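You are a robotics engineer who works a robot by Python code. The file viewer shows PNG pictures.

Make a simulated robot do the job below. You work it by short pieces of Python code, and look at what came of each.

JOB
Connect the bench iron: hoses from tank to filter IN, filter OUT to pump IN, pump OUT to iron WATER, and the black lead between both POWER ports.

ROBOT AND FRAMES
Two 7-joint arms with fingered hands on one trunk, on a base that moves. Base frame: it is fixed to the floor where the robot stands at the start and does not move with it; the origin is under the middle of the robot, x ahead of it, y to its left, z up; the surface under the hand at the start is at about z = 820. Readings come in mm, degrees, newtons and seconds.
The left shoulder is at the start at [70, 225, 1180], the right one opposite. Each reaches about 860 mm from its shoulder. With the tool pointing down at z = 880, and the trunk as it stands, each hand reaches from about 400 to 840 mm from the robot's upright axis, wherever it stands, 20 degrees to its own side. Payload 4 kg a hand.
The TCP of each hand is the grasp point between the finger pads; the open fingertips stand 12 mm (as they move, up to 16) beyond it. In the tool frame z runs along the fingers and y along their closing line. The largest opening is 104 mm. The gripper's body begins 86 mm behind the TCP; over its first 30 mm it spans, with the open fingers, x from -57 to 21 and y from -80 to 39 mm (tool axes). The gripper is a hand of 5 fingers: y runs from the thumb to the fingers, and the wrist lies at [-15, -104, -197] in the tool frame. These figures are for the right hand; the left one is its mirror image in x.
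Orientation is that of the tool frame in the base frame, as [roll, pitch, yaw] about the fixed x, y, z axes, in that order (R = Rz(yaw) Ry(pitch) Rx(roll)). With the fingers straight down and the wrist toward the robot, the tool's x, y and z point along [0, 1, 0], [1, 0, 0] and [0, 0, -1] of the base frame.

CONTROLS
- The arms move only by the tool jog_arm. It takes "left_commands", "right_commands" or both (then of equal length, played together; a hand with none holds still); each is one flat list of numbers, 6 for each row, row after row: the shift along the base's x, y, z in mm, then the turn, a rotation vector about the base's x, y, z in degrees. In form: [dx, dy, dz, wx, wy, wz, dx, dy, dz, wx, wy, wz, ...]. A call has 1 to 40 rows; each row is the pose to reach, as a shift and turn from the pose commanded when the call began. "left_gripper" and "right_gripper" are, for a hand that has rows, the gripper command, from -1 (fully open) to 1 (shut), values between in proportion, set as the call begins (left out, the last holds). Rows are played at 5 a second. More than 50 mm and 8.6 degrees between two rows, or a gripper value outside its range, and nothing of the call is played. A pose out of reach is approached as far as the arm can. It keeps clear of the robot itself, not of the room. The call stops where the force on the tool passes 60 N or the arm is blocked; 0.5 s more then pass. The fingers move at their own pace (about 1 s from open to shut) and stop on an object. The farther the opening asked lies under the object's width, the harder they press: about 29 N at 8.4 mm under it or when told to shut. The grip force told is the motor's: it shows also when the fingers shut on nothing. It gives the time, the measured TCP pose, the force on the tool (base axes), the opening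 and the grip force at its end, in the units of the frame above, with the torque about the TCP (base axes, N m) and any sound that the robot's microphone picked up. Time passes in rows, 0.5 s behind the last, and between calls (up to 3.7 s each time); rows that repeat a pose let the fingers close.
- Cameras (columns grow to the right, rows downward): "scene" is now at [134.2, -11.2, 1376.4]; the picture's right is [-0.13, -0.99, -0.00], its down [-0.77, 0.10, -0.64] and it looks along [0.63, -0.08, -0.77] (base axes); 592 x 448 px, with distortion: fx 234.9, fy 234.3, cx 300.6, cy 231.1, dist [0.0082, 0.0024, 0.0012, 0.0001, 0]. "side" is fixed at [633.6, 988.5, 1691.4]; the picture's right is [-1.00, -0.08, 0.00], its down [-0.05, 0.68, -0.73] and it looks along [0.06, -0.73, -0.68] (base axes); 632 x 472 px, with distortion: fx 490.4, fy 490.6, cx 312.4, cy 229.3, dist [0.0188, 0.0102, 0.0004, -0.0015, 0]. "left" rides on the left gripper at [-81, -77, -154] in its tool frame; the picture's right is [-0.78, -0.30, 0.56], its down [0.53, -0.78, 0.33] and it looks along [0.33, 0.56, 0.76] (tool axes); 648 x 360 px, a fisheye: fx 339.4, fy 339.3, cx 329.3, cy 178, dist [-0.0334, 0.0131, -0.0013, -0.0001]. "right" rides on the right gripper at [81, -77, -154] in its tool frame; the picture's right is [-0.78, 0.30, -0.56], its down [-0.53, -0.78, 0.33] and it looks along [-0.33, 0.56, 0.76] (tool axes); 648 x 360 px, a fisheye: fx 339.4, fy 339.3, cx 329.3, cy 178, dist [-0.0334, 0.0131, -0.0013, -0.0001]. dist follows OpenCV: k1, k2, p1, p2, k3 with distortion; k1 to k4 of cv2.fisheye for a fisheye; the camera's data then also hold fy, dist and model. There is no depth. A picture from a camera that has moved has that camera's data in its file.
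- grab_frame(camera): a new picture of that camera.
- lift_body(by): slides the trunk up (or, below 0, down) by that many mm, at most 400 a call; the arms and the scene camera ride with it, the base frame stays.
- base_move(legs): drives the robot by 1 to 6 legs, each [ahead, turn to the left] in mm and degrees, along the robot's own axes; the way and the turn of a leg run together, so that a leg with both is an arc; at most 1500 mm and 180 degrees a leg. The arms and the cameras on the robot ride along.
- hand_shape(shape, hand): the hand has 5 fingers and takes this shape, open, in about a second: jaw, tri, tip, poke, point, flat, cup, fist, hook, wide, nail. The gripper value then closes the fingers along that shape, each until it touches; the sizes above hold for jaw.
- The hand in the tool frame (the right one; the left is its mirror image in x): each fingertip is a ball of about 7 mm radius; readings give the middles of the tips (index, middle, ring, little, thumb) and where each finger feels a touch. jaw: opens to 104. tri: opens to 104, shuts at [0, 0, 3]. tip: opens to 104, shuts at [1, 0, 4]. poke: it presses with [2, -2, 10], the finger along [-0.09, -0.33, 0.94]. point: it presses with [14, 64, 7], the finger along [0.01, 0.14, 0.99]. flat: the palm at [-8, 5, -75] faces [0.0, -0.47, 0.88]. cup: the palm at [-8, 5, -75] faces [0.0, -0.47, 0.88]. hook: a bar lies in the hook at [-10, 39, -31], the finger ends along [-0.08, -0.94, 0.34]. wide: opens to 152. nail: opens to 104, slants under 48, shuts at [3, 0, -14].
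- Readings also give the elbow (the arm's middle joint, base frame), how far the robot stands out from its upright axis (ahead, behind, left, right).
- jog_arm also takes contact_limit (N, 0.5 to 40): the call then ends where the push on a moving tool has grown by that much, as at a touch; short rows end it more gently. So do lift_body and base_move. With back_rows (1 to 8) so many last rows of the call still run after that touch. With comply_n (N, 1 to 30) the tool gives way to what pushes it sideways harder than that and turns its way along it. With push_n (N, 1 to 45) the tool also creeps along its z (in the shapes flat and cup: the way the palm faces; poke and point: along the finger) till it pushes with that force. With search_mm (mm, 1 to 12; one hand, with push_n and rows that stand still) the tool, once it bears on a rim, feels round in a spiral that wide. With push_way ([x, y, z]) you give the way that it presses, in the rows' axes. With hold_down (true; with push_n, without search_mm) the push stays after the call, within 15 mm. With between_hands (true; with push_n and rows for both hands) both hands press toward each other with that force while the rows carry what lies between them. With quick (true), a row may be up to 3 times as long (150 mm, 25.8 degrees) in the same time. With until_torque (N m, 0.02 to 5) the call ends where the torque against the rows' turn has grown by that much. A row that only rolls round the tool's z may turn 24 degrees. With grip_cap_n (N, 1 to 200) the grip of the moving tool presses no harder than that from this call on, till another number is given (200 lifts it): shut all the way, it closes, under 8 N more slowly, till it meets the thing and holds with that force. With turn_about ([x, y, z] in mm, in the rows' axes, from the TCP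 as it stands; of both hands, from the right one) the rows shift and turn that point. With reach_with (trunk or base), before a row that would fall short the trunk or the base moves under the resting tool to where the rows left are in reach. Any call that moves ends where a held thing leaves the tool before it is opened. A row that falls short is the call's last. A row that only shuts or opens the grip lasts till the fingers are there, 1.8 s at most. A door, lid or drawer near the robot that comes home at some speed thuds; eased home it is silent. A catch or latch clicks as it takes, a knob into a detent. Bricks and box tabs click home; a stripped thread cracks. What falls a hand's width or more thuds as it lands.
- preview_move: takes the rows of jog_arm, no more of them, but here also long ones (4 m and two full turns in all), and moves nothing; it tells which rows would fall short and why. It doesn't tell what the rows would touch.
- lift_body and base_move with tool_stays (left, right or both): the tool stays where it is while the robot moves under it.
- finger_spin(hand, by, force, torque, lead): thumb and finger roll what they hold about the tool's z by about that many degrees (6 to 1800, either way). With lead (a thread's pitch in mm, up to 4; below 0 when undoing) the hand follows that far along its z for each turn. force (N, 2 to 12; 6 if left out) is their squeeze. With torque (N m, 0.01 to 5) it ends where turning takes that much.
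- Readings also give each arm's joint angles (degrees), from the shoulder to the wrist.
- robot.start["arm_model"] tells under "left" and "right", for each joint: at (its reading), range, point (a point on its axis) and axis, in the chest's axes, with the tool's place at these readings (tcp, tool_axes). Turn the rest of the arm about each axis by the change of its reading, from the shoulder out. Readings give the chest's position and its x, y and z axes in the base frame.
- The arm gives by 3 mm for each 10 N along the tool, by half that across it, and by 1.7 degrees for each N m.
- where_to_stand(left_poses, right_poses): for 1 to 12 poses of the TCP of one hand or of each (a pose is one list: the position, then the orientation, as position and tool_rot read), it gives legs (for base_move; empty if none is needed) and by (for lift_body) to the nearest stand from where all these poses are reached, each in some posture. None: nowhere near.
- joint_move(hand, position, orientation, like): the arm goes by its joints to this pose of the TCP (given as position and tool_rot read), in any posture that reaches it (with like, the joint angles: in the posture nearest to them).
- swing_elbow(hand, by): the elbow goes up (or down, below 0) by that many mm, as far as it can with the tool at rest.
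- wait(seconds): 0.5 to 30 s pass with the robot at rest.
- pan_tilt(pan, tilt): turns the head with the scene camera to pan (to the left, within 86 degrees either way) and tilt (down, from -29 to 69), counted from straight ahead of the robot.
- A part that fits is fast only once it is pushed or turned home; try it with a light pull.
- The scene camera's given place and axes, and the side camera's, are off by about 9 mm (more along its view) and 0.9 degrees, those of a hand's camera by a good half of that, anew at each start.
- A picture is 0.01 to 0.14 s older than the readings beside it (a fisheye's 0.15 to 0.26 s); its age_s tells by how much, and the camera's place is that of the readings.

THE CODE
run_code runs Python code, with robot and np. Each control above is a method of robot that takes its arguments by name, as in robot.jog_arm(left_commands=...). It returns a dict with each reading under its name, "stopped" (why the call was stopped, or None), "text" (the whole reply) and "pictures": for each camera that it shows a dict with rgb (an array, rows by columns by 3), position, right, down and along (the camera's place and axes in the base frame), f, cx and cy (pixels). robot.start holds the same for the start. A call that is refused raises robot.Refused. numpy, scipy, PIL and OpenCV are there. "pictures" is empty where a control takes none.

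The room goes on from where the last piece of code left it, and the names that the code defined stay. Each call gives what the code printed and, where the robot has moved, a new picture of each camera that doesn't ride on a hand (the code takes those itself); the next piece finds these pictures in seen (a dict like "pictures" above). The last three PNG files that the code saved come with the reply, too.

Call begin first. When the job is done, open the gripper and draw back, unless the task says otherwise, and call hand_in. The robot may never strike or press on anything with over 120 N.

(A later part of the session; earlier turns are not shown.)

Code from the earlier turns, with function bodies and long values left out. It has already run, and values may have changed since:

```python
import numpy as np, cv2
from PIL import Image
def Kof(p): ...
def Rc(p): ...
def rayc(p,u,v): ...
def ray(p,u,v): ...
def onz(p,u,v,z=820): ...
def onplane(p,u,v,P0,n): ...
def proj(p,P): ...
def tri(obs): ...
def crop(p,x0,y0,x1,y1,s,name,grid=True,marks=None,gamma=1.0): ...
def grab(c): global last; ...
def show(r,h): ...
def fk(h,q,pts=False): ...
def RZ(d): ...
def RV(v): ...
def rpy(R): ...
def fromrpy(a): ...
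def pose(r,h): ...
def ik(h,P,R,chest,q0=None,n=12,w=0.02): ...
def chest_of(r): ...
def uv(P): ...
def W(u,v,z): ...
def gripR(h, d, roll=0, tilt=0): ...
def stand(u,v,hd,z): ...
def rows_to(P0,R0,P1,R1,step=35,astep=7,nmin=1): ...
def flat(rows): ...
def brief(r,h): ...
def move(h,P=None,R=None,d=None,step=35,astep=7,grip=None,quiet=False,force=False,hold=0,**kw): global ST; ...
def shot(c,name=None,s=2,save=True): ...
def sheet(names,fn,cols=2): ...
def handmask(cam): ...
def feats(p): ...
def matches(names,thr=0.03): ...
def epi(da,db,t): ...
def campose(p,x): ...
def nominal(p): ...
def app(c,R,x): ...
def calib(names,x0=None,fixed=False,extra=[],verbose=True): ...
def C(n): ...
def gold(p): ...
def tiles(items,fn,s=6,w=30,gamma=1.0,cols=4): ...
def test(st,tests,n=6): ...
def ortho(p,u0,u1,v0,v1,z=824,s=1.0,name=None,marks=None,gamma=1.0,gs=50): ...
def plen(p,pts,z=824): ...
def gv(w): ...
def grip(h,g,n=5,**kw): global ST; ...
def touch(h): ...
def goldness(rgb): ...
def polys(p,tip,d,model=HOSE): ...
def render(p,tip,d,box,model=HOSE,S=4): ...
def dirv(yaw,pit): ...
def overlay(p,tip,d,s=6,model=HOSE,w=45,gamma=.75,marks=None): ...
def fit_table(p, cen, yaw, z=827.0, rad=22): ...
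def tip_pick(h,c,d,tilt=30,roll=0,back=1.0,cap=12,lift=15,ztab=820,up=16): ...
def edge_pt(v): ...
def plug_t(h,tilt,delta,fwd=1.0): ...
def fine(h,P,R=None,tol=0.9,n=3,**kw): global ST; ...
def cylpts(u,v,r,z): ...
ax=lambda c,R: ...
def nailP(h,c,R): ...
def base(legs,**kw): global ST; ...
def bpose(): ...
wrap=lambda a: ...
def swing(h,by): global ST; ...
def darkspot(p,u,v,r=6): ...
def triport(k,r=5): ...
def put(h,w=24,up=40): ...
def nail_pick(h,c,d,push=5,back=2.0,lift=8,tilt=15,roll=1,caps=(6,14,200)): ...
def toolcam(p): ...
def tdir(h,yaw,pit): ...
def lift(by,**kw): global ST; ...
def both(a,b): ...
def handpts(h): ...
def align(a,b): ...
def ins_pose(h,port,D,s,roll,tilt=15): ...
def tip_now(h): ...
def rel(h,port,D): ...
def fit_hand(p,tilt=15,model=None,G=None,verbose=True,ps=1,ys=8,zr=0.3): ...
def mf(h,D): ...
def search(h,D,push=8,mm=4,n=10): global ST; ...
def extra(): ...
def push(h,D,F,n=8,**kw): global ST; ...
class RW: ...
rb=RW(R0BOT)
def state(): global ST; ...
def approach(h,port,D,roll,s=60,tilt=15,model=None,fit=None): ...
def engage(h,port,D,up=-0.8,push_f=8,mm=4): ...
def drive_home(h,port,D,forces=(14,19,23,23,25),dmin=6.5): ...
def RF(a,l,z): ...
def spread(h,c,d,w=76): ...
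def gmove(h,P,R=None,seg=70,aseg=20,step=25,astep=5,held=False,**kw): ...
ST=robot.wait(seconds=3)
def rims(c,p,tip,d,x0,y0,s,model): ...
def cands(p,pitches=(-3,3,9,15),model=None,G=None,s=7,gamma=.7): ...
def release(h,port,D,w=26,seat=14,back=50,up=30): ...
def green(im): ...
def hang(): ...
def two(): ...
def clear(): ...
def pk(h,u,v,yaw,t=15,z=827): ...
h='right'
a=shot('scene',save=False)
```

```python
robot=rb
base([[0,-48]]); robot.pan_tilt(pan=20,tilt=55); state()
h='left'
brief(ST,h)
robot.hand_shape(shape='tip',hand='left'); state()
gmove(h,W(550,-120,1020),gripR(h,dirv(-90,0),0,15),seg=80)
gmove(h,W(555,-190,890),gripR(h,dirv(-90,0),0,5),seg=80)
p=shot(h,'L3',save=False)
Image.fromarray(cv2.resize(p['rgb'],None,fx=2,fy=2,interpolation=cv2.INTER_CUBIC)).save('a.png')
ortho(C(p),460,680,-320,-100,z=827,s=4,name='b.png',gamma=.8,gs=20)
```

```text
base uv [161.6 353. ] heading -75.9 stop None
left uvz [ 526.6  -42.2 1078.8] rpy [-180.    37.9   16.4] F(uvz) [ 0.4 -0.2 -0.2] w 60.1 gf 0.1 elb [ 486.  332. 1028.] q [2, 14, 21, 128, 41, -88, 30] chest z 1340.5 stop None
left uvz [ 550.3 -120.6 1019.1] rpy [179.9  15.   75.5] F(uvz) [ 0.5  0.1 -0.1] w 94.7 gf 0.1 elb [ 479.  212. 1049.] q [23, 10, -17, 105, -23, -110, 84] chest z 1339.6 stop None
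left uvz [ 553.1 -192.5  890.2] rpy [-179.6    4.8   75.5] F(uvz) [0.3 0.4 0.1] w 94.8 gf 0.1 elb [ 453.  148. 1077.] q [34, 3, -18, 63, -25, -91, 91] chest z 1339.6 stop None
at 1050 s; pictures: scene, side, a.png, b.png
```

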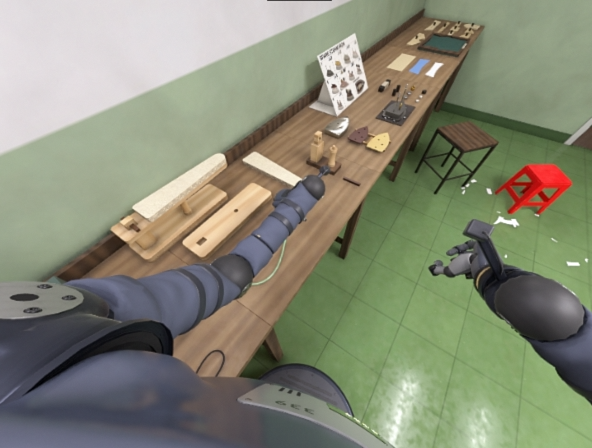

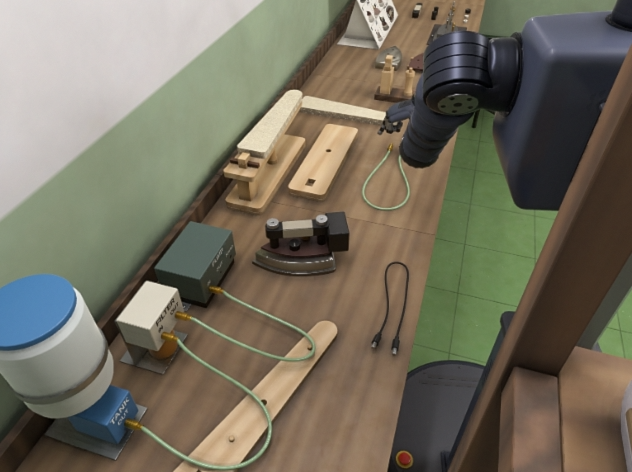

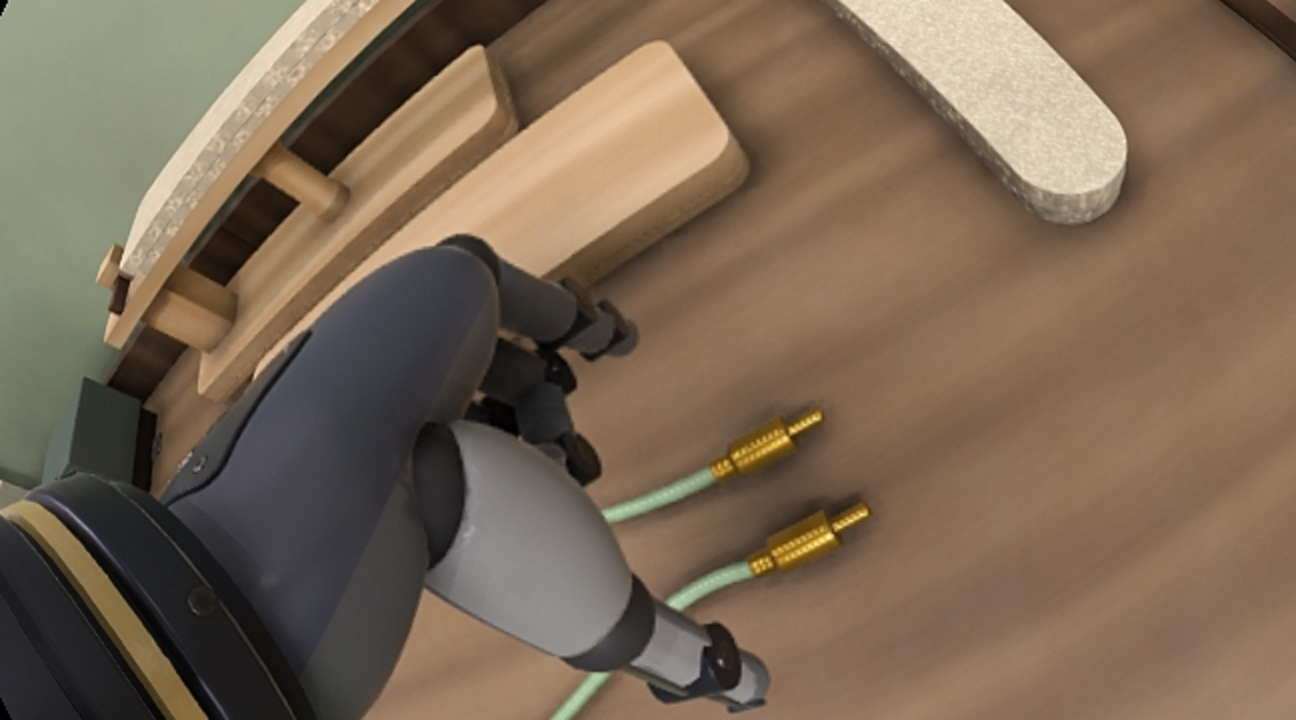

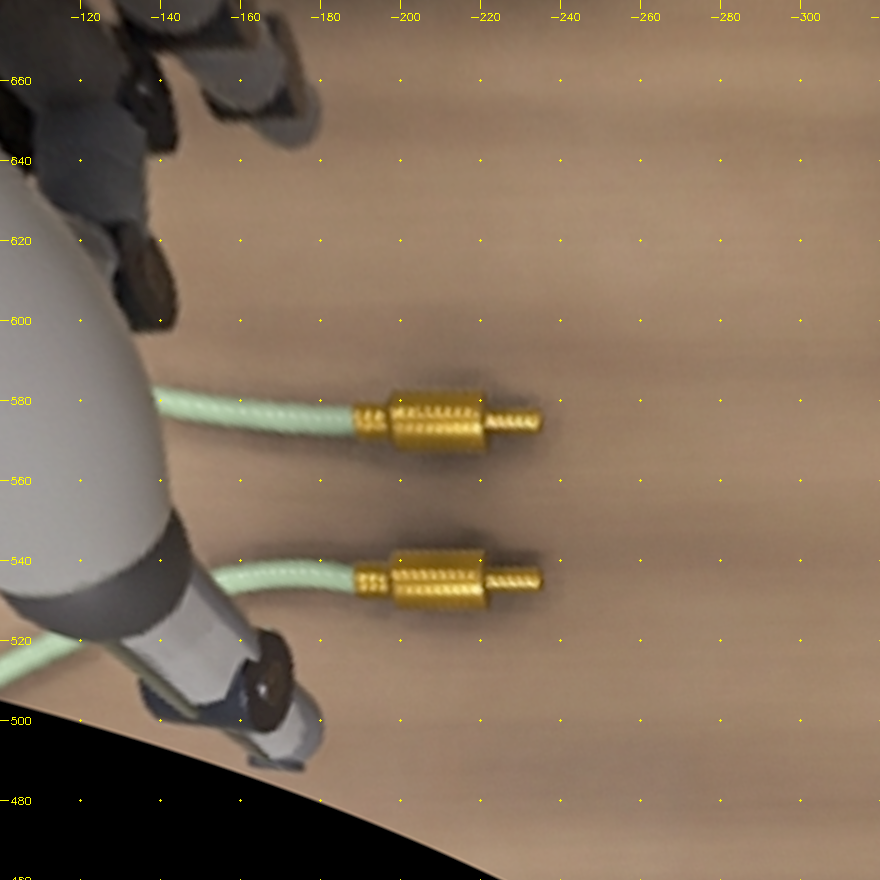

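```python
robot=rb
h='left'
c,d,im=fit_table(C('L3'),(575,-209),-90)
grip(h,gv(26),n=5)
spread(h,c,d,w=84)
robot.hand_shape(shape='nail',hand=h); state(); grip(h,gv(24),n=6)
move(h,W(575,-190,862),gripR(h,dirv(-90,0),0,15),hold=2)
p=shot(h,'L4',save=False)
ortho(C(p),460,680,-320,-100,z=827,s=4,name='b.png',gamma=.8,gs=20)
c,d,im=fit_table(C(p),(575,-209),-90); Image.fromarray(im).save('a.png')
```

```text
plug centre [ 574.7 -210.4  827. ] yaw -90.0
left uvz [ 553.9 -191.4  888.1] rpy [-179.6    4.9   75.5] F(uvz) [-1.1 -0.8 -0.2] w 26.8 gf 0.0 elb [ 451.  151. 1077.] q [34, 3, -18, 64, -25, -91, 91] chest z 1339.6 stop None
  tips [[0.1, 20.0, 3.6], [9.1, -3.8, -46.8]] [0.5, -20.8, 2.8] touch None
left uvz [ 575.7 -210.6  847.8] rpy [-180.     0.    75.6] F(uvz) [-0.2  0.   0.4] w 26.8 gf 0.0 elb [ 452.  107. 1114.] q [43, 1, -18, 39, -25, -81, 93] chest z 1339.6 stop None
  fine 1 err [-0.5  0.2  0.8]
left uvz [ 575.3 -209.8  830.8] rpy [-180.     0.1   75.6] F(uvz) [-0.2 -0.4  0.2] w 26.9 gf 0.1 elb [ 446.  104. 1117.] q [44, 0, -18, 34, -25, -78, 95] chest z 1339.6 stop stopped in row 8 (left hand): the force on the tool changed by as much as was asked; the commanded pose now lies on the row's line, as far along as the tool got
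  tips [0.1, 20.0, 3.6] [0.5, -20.8, 2.8] touch [[-2.2, 21.7, 11.4], None, None, None, None]
left uvz [ 575.4 -209.   833.7] rpy [-180.     0.1   75.6] F(uvz) [0.5 0.3 0.1] w 39.8 gf 0.0 elb [ 445.  104. 1115.] q [44, 0, -18, 35, -25, -78, 95] chest z 1339.6 stop None
  tips [[0.3, 27.0, 3.9], [9.1, -3.8, -46.8]] [-0.3, -26.7, 2.9] touch None
left uvz [ 575.4 -209.   833.7] rpy [-180.     0.1   75.6] F(uvz) [ 0.8  0.1 -0.1] w 52.8 gf 0.1 elb [ 445.  104. 1115.] q [44, 0, -18, 35, -25, -78, 95] chest z 1339.6 stop None
  tips [[-0.4, 33.9, 4.0], [9.1, -3.8, -46.8]] [-0.2, -34.5, 2.4] touch None
left uvz [ 575.4 -209.   833.7] rpy [-180.     0.1   75.6] F(uvz) [-0.7 -0.3  0.4] w 64.1 gf 0.1 elb [ 445.  104. 1115.] q [44, 0, -18, 35, -25, -78, 95] chest z 1339.6 stop None
  tips [[0.2, 39.9, 3.8], [9.1, -3.8, -46.8]] [-0.5, -40.7, 3.1] touch None
left uvz [ 575.4 -209.   833.7] rpy [-180.     0.1   75.6] F(uvz) [ 0.1  0.1 -0.1] w 82.9 gf 0.1 elb [ 445.  104. 1115.] q [44, 0, -18, 35, -25, -78, 95] chest z 1339.6 stop None
  tips [[-0.4, 48.3, 3.4], [9.1, -3.8, -46.8]] [-0.5, -50.7, 3.5] touch None
left uvz [ 575.4 -209.   833.7] rpy [-180.     0.1   75.6] F(uvz) [ 0.3  0.1 -0.7] w 29.8 gf 0.0 elb [ 445.  104. 1115.] q [44, 0, -18, 35, -25, -78, 95] chest z 1339.6 stop None
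  tips [[0.4, 22.1, 4.2], [9.1, -3.8, -46.8]] [-0.3, -22.3, 2.6] touch None
left uvz [ 574.8 -209.2  878.5] rpy [-180.     0.1   75.6] F(uvz) [-0.9 -0.3 -0.1] w 30.0 gf 0.0 elb [ 453.  117. 1104.] q [42, 1, -17, 48, -25, -87, 90] chest z 1339.6 stop None
left uvz [ 575.1 -209.   878.6] rpy [-180.     0.1   75.6] F(uvz) [-0.2 -1.2  0.4] w 24.2 gf 0.0 elb [ 455.  113. 1104.] q [42, 1, -17, 48, -25, -87, 90] chest z 1339.6 stop None
  tips [[-3.2, 18.9, -15.1], [9.1, -3.8, -46.8]] [-2.1, -20.0, -14.6] touch None
left uvz [ 575.3 -190.9  861.1] rpy [179.9  14.8  75.2] F(uvz) [-0.4  0.2  0.1] w 24.2 gf 0.0 elb [ 472.  184. 1060.] q [28, 8, -20, 67, -22, -80, 99] chest z 1340.1 stop None
plug centre [ 574.4 -210.8  827. ] yaw -90.8
at 1073 s; pictures: scene, side, b.png, a.png
```

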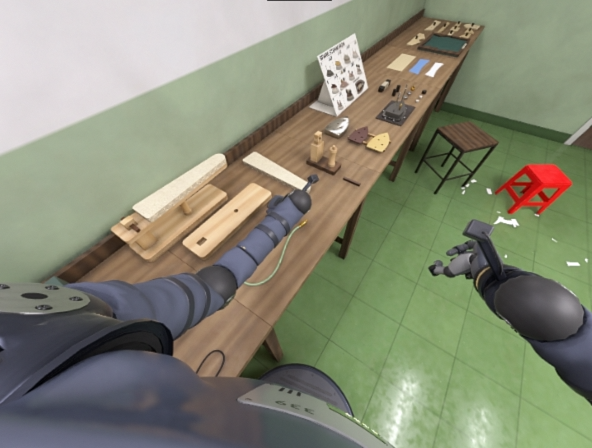

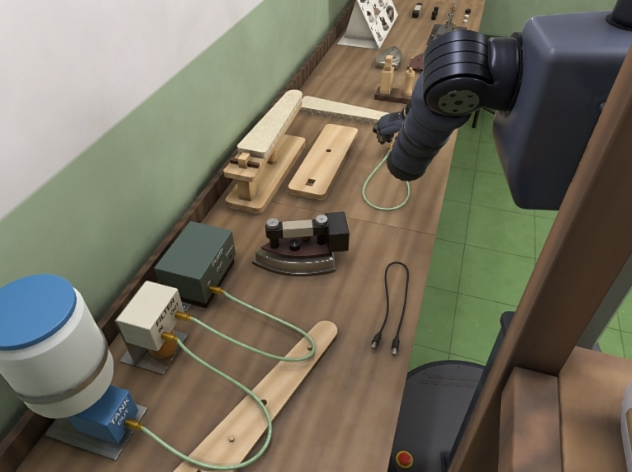

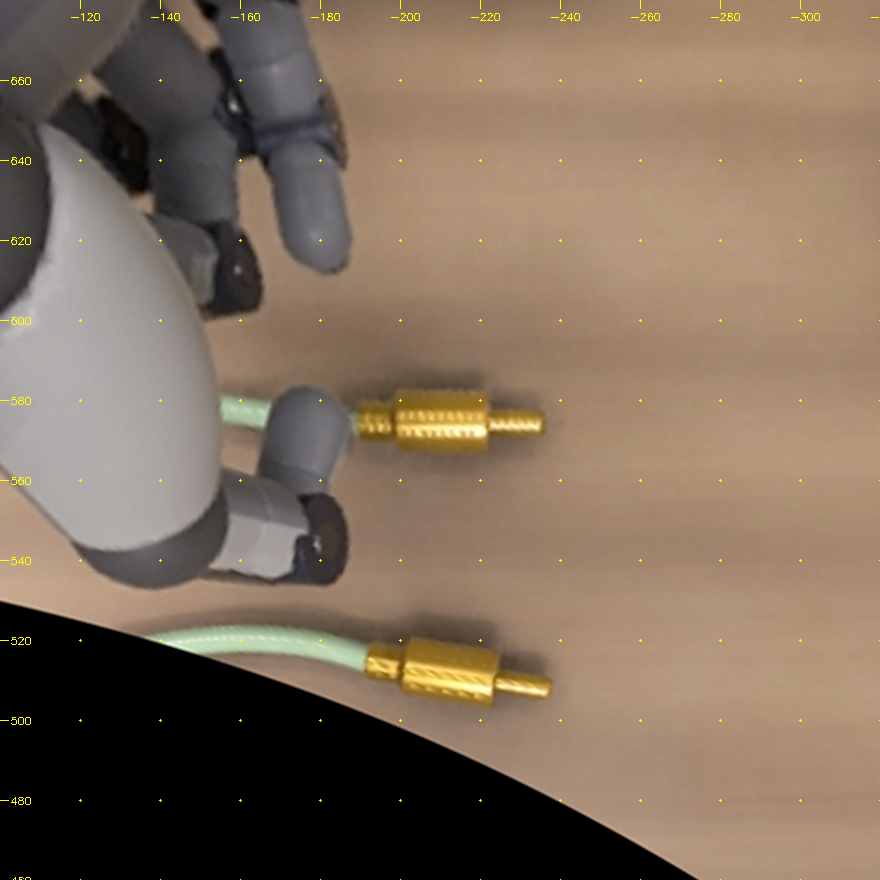

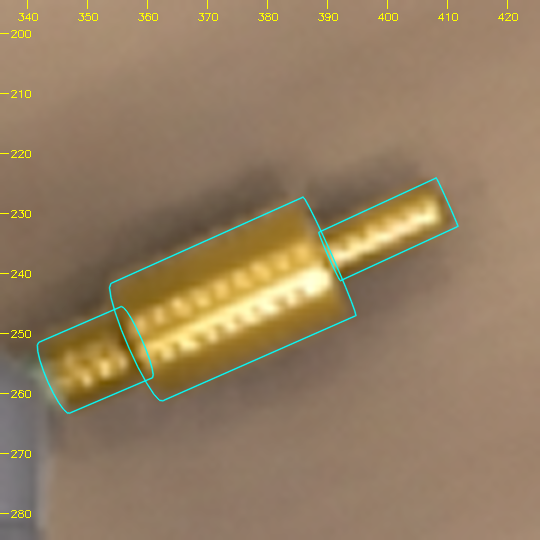

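```python
robot=rb
h='left'
ok=nail_pick(h,c,d,back=3.5); print(ok)
p=shot(h,'I0',save=False); Image.fromarray(fit_hand(p)).save('b.png')
```

```text
left uvz [ 573.5 -207.8  827.3] rpy [178.8  15.3  74.1] F(uvz) [ 0.9 -0.3  0.4] w 24.2 gf 0.1 elb [ 463.  166. 1068.] q [31, 5, -21, 55, -25, -72, 103] chest z 1341.4 stop None
  fine 1 err [-0.3 -0.3 -0.7]
left uvz [ 576.3 -210.5  814.1] rpy [179.   14.9  74.4] F(uvz) [ 0.1 -0.4  2.3] w 23.8 gf 0.0 elb [ 461.  158. 1074.] q [32, 5, -21, 50, -25, -69, 105] chest z 1341.4 stop stopped in row 6 (left hand): the force on the tool changed by as much as was asked; the commanded pose now lies on the row's line, as far along as the tool got
  tips [-3.2, 18.9, -15.1] [-2.1, -20.0, -14.6] touch [None, None, None, None, [2.4, -22.9, -7.0]]
  ball centres at [ 575.3 -209.5  828.8]
left uvz [ 576.  -208.6  813. ] rpy [178.9  14.9  74.2] F(uvz) [-1.1  0.4  5.7] w 10.7 gf 6.2 elb [ 461.  158. 1074.] q [32, 5, -21, 49, -26, -69, 105] chest z 1342.2 stop None
  tips [[-3.7, 11.9, -14.0], [9.4, -2.6, -58.2]] [-3.1, -14.0, -16.1] touch [[-3.8, 7.5, -14.3], None, None, None, [-1.7, -10.6, -12.9]]
left uvz [ 575.9 -208.7  812.6] rpy [178.9  14.9  74.3] F(uvz) [-0.7  0.7  5.8] w 9.9 gf 14.2 elb [ 458.  157. 1071.] q [32, 4, -21, 49, -26, -69, 105] chest z 1342.2 stop None
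  tips [[-5.7, 10.9, -14.0], [9.4, -2.6, -58.2]] [-2.8, -13.2, -15.6] touch [[-5.2, 7.8, -13.4], None, None, None, [-2.7, -8.2, -14.6]]
left uvz [ 576.2 -209.1  812.6] rpy [178.9  14.9  74.2] F(uvz) [-1.3 -0.9  5.2] w 8.8 gf 28.9 elb [ 458.  159. 1073.] q [33, 4, -21, 49, -26, -69, 105] chest z 1342.1 stop None
  tips [[-4.8, 9.7, -14.1], [9.4, -2.6, -58.2]] [-2.8, -13.2, -15.6] touch [[-2.8, 7.7, -14.5], None, None, None, [-3.6, -9.1, -14.8]]
left uvz [ 577.4 -209.7  816.5] rpy [178.9  14.8  74.3] F(uvz) [ 0.1 -0.5  0.2] w 7.9 gf 29.0 elb [ 460.  160. 1074.] q [32, 5, -21, 51, -26, -70, 104] chest z 1342.3 stop None
  off by 4.4
  tips [-2.8, 10.1, -14.6] [-1.9, -13.0, -16.5] touch [[-2.7, 6.1, -14.6], None, None, None, [-3.1, -7.2, -14.7]]
True
  in hand: centre [ -4.6  -1.3 -14.2] rel pinch [-2.3  0.2  1.3] yaw -3.3 pitch 14.8 tip [-28.9  -2.7  -7.8] gf 28.1
at 1085 s; pictures: scene, side, a.png, b.png
```

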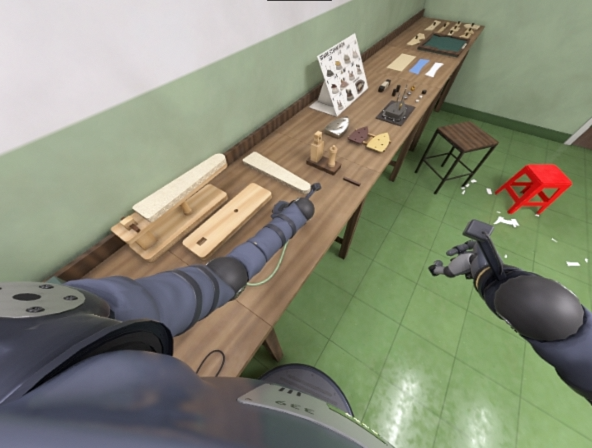

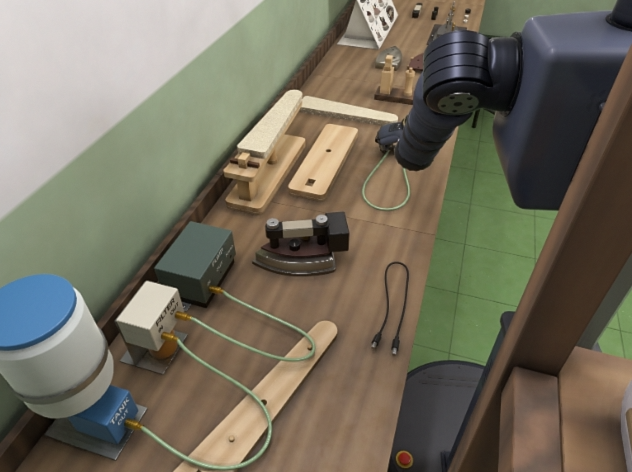

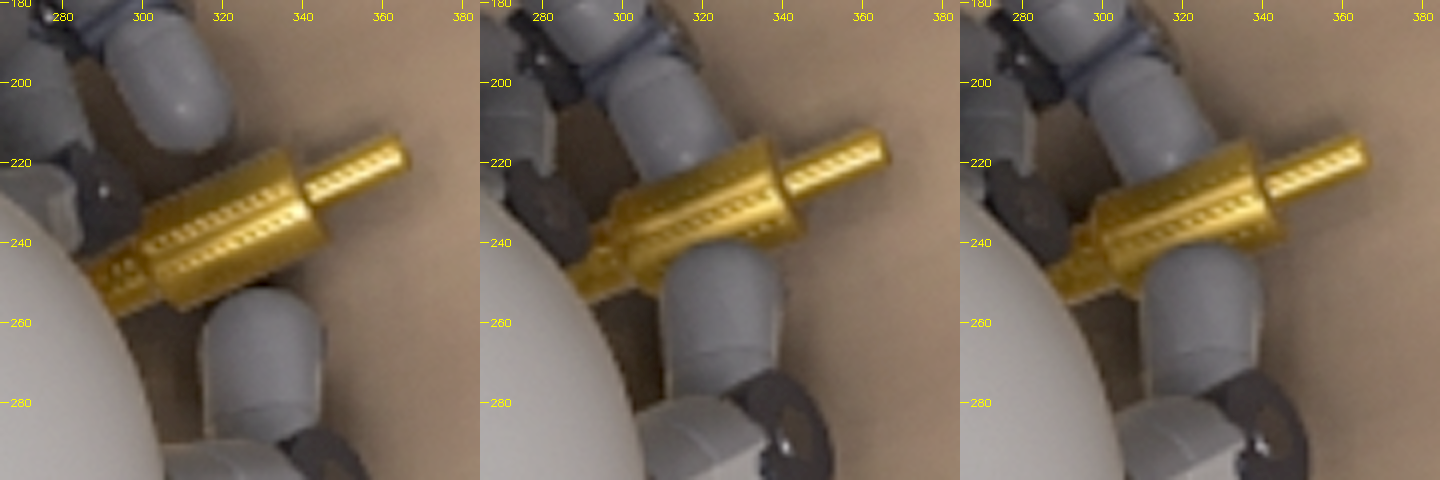

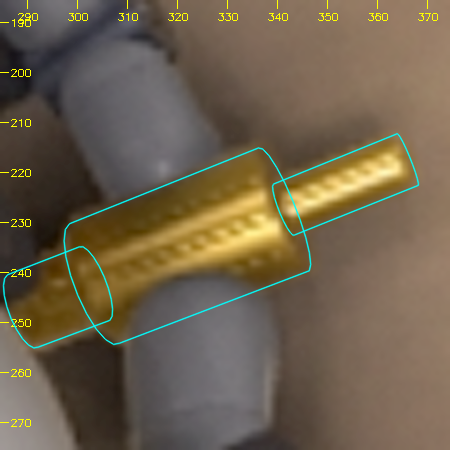

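```python
robot=rb
h='left'
gmove(h,W(575,-170,900),gripR(h,dirv(-88,0),0,15),seg=80,step=12,held=True)
gmove(h,W(565,-70,990),gripR(h,dirv(-78,0),0,18),seg=80,step=15,held=True)
lift(60)
base([[0,20]],tool_stays='left'); brief(ST,h)
gmove(h,W(565,60,1060),gripR(h,dirv(-58,0),0,20),seg=80,step=15,held=True)
p=shot(h,'I0',save=False); Image.fromarray(fit_hand(p)).save('b.png')
```

```text
left uvz [ 576.  -173.7  899.6] rpy [180.   14.9  77.4] F(uvz) [ 0.9 -0.7  0.4] w 7.7 gf 28.8 elb [ 498.  198. 1058.] q [27, 13, -25, 78, -16, -90, 101] chest z 1342.6 stop None
left uvz [568.1 -68.  989.4] rpy [-179.9   18.    87.4] F(uvz) [-0.3 -0.4 -0.2] w 7.7 gf 29.3 elb [ 513.  258. 1045.] q [16, 18, -21, 110, -20, -114, 102] chest z 1340.8 stop None
chest z 1400.3 stop None w 7.7 29.2
base uv [161.6 354.6] heading -55.5 stop None
left uvz [ 570.4  -65.2 1050.5] rpy [179.8  18.   87.9] F(uvz) [ 0.1  0.8 -0.8] w 7.7 gf 28.9 elb [ 482.  275. 1122.] q [30, 1, -37, 92, -23, -107, 100] chest z 1401.8 stop None
left uvz [ 564.7   59.7 1060.5] rpy [179.8  20.1 107.1] F(uvz) [-0.2 -0.1 -1.3] w 7.7 gf 28.9 elb [ 397.  339. 1084.] q [10, -5, -26, 113, -47, -115, 97] chest z 1401.4 stop None
  in hand: centre [ -5.1  -1.8 -14.1] rel pinch [-1.4 -0.3  1. ] yaw -1.1 pitch 15.3 tip [-29.3  -2.2  -7.5] gf 28.7
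at 1099 s; pictures: scene, side, b.png
```

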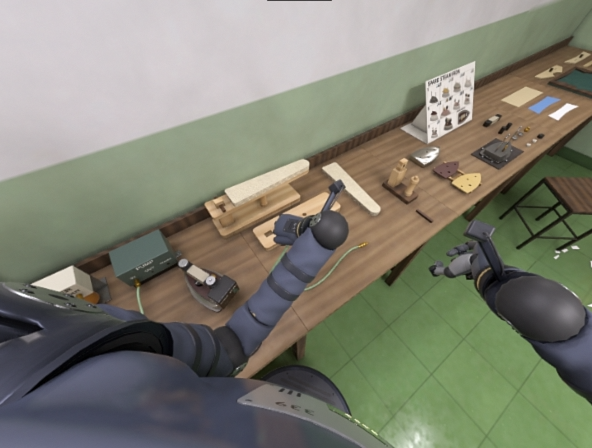

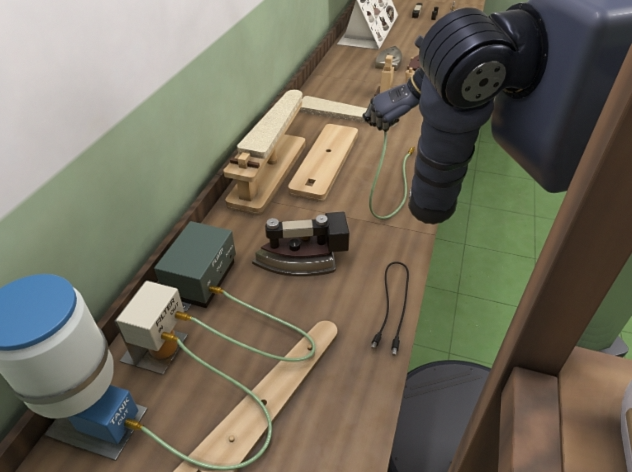

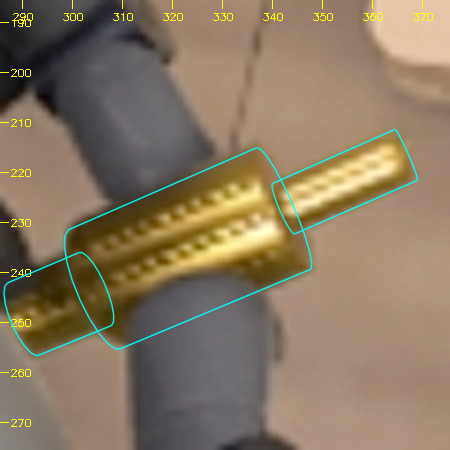

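```python
robot=rb
h='left'
swing(h,70)
base([[0,15]],tool_stays='left'); brief(ST,h)
gmove(h,W(570,190,1060),gripR(h,dirv(-38,0),0,20),seg=70,step=15,held=True)
base([[0,15]],tool_stays='left'); brief(ST,h)
gmove(h,W(575,310,1060),gripR(h,dirv(-20,0),0,20),seg=70,step=15,held=True)
p=shot(h,'I0',save=False); Image.fromarray(fit_hand(p)).save('b.png')
```

```text
left uvz [ 564.8   59.2 1060.4] rpy [179.8  20.  107.3] F(uvz) [-0.1  0.4 -0.1] w 7.7 gf 29.3 elb [ 396.  339. 1085.] q [10, -5, -26, 113, -47, -115, 97] chest z 1401.5 stop None
base uv [159.7 356.9] heading -51.5 stop None
left uvz [ 563.4   59.8 1060.9] rpy [179.7  20.  107.1] F(uvz) [ 0.1 -0.3 -0.4] w 7.7 gf 28.9 elb [ 392.  342. 1085.] q [12, -8, -29, 109, -48, -114, 96] chest z 1401.4 stop None
PREVIEW: left hand would fall short: row 3, 4, 5 (row 3: the arm would meet the robot's body; short by 7.0 mm and 1.0 degrees; the last pose is in reach with the trunk moved by -100.0 mm; with reach_with the robot looks for a place from which the rows are in reach)
Traceback (most recent call last):
  File "code145", line 5, in <module>
    gmove(h,W(570,190,1060),gripR(h,dirv(-38,0),0,20),seg=70,step=15,held=True)
    ~~~~~^^^^^^^^^^^^^^^^^^^^^^^^^^^^^^^^^^^^^^^^^^^^^^^^^^^^^^^^^^^^^^^^^^^^^^
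  File "code89", line 12, in gmove
    move(h,P0+(P-P0)*t,RV(rv*t)@R0,step=step,astep=astep,quiet=i<n-1,**kw)
    ~~~~^^^^^^^^^^^^^^^^^^^^^^^^^^^^^^^^^^^^^^^^^^^^^^^^^^^^^^^^^^^^^^^^^^
  File "code8", line 15, in move
    print('PREVIEW:',pv['text'].split('\n')[0]); raise RuntimeError('preview short')
                                                 ^^^^^^^^^^^^^^^^^^^^^^^^^^^^^^^^^^^
RuntimeError: preview short
at 1101 s; pictures: scene, side
```

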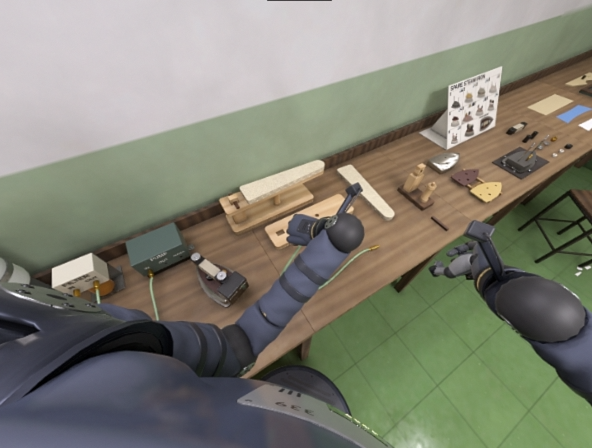

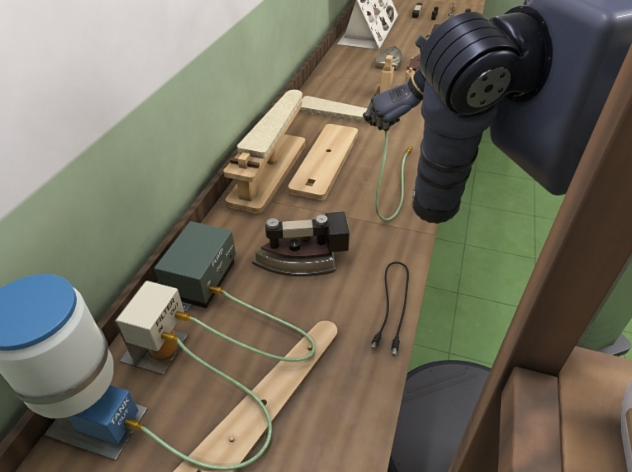

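```python
robot=rb
h='left'
brief(ST,h)
gmove(h,W(575,90,1050),gripR(h,dirv(-55,0),-25,20),seg=70,step=15,held=True)
gmove(h,W(575,190,1050),gripR(h,dirv(-42,0),-25,20),seg=60,step=15,held=True)
base([[0,18]],tool_stays='left'); brief(ST,h)
p=shot(h,'I0',save=False); Image.fromarray(fit_hand(p)).save('b.png')
```

```text
left uvz [ 563.4   59.8 1060.9] rpy [179.7  20.  107.1] F(uvz) [ 0.1 -0.3 -0.4] w 7.7 gf 28.9 elb [ 392.  342. 1085.] q [12, -8, -29, 109, -48, -114, 96] chest z 1401.4 stop None
left uvz [ 573.7   87.1 1051.2] rpy [-153.7   18.4  119. ] F(uvz) [-0.5  0.4 -0.8] w 7.8 gf 29.3 elb [ 416.  376. 1075.] q [9, -1, -15, 121, -16, -115, 104] chest z 1401.5 stop None
left uvz [ 574.4  187.4 1049.9] rpy [-153.7   17.6  132. ] F(uvz) [-0.2 -0.3 -0.5] w 7.8 gf 29.6 elb [ 345.  419. 1073.] q [-5, -6, -5, 135, -26, -116, 99] chest z 1401.3 stop None
base uv [161.6 351.4] heading -43.3 stop None
left uvz [ 575.7  188.6 1050.2] rpy [-153.8   17.8  132.4] F(uvz) [-0.1  0.1 -1.2] w 7.8 gf 29.2 elb [ 337.  417. 1078.] q [-1, -9, -12, 129, -28, -114, 98] chest z 1401.3 stop None
  in hand: centre [ -5.2  -1.9 -14.2] rel pinch [-1.4 -0.4  0.9] yaw -0.9 pitch 15.2 tip [-29.4  -2.3  -7.6] gf 29.3
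at 1108 s; pictures: scene, side, b.png
```

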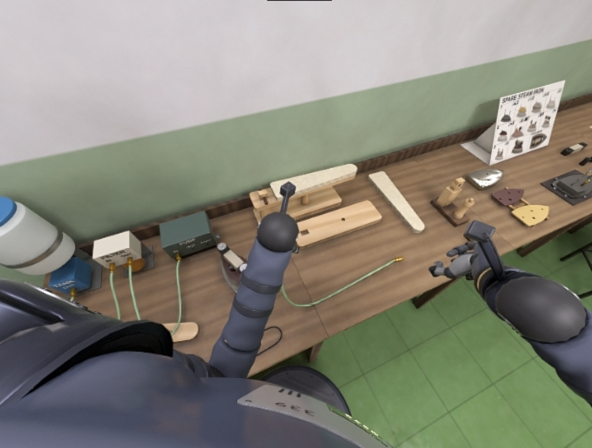

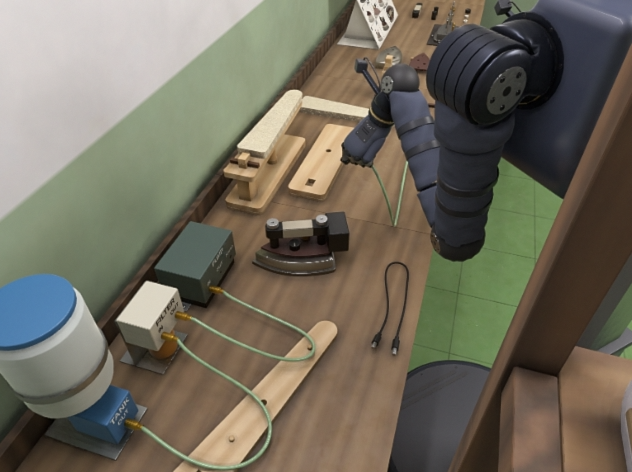

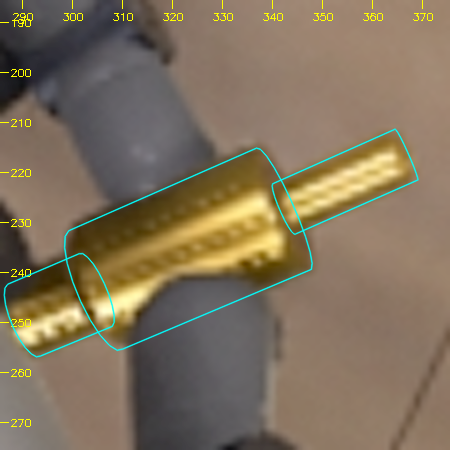

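```python
robot=rb
h='left'
ims=[]
for k in range(2):
    base([[0,15]]); brief(ST,h); sd=shot('side',save=False); sc=shot('scene',save=False)
    ims.append(np.hstack([crop(sd,200,130,480,370,3,None,grid=False),crop(sc,180,160,460,400,3,None,grid=False)]))
Image.fromarray(np.vstack(ims)).save('a.png')
p=shot(h,'I0',save=False); Image.fromarray(fit_hand(p)).save('b.png')
```

```text
base uv [162.1 356. ] heading -29.0 stop None
left uvz [ 603.7  298.  1050.2] rpy [-153.8   17.9  147.1] F(uvz) [ 0.1 -0.5 -0.1] w 7.8 gf 12.9 elb [ 316.  461. 1078.] q [-1, -9, -12, 129, -28, -114, 98] chest z 1401.3 stop None
base uv [162.2 355.5] heading -14.4 stop None
left uvz [ 604.1  410.4 1048.9] rpy [-153.8   17.9  161.5] F(uvz) [-0.8  0.4 -0.5] w 7.9 gf 13.2 elb [ 287.  494. 1075.] q [-1, -9, -12, 129, -28, -114, 98] chest z 1401.3 stop None
  in hand: centre [ -5.8  -2.7 -14.2] rel pinch [-2.2 -1.   0.2] yaw -1.4 pitch 15.3 tip [-30.   -3.4  -7.6] gf 13.3
at 1114 s; pictures: scene, side, a.png, b.png
```

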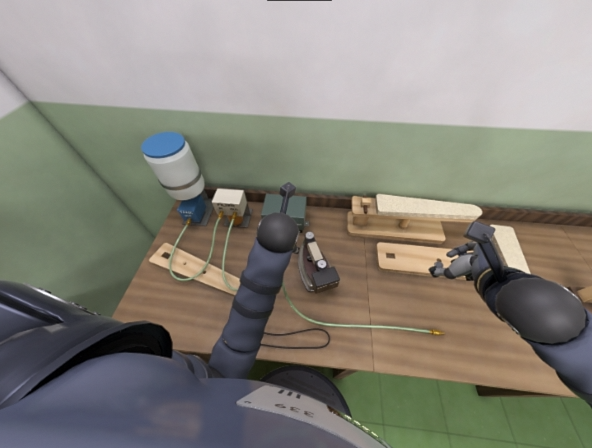

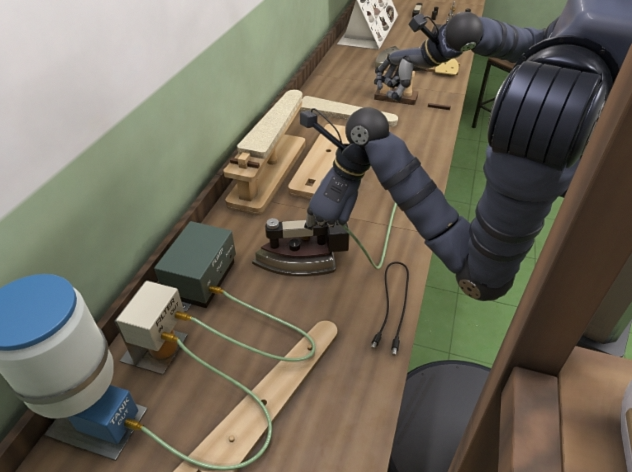

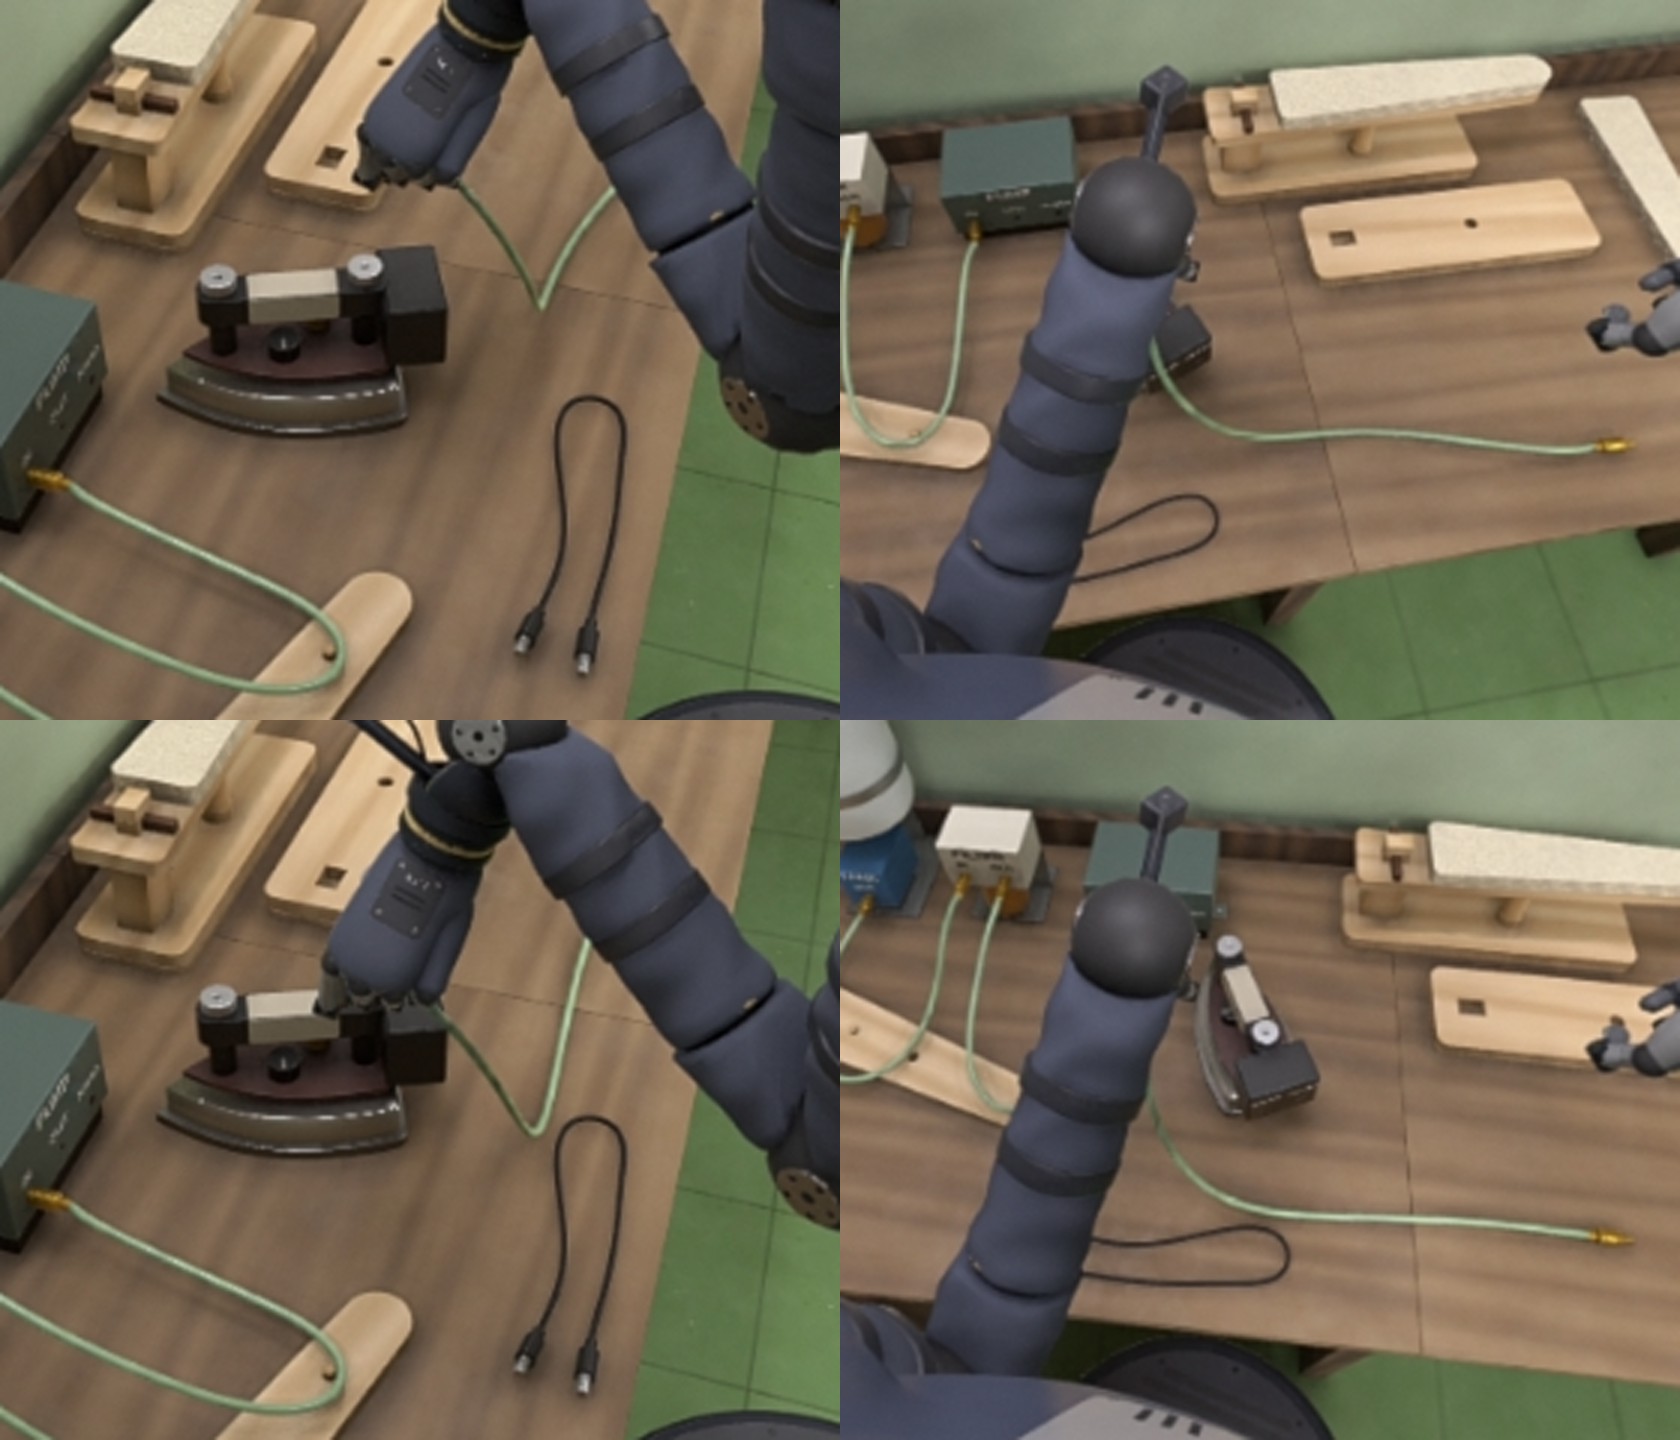

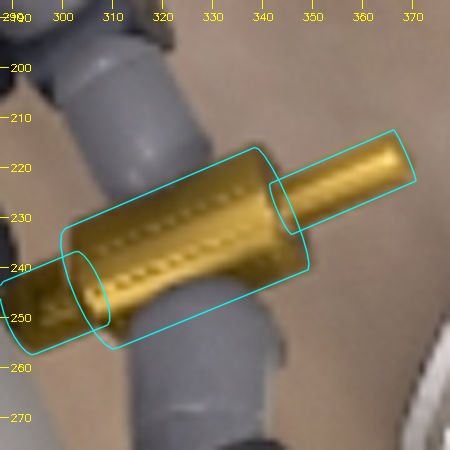

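```python
robot=rb
h='left'
gmove(h,W(660,480,1000),gripR(h,dirv(-5,0),-15,15),seg=60,step=12,held=True)
gmove(h,W(720,472,890),gripR(h,dirv(0,0),-8,15),seg=60,step=12,held=True)
touch(h)
p=shot(h,'I0',save=False); K=cands(p,(3,9,15,21))
```

```text
left uvz [ 661.6  477.8 1001.9] rpy [-164.7   14.5  164.5] F(uvz) [ 0.6 -0.3 -0.6] w 8.2 gf 13.2 elb [ 334.  545. 1075.] q [6, 1, -9, 114, -26, -112, 104] chest z 1401.8 stop None
left uvz [721.2 472.5 888.6] rpy [-171.6   14.9  167.6] F(uvz) [ 0.1  0.  -0.2] w 7.7 gf 12.4 elb [ 375.  526. 1085.] q [13, 0, -11, 82, -30, -95, 118] chest z 1402.1 stop None
  tips [-4.3, 9.0, -12.9] [-3.7, -12.6, -15.0] touch [[-3.3, 5.9, -13.2], None, None, None, [-3.9, -7.5, -14.2]]
  in hand: centre [ -5.8  -2.5 -14.2] rel pinch [-2.4 -0.5 -0.1] yaw -6.1 pitch 3.0 tip [-30.7  -5.1 -12.9] gf 12.8
  in hand: centre [ -5.9  -2.5 -14.1] rel pinch [-2.5 -0.5 -0. ] yaw -3.3 pitch 9.0 tip [-30.6  -3.9 -10.2] gf 12.8
  in hand: centre [ -6.1  -2.4 -14.1] rel pinch [-2.7 -0.4  0. ] yaw -0.8 pitch 15.0 tip [-30.4  -2.8  -7.6] gf 12.8
  in hand: centre [ -6.4  -2.5 -14.2] rel pinch [-3.  -0.5 -0.1] yaw 2.2 pitch 21.0 tip [-29.8  -1.6  -5.2] gf 12.8
at 1122 s; pictures: scene, side, a.png
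```

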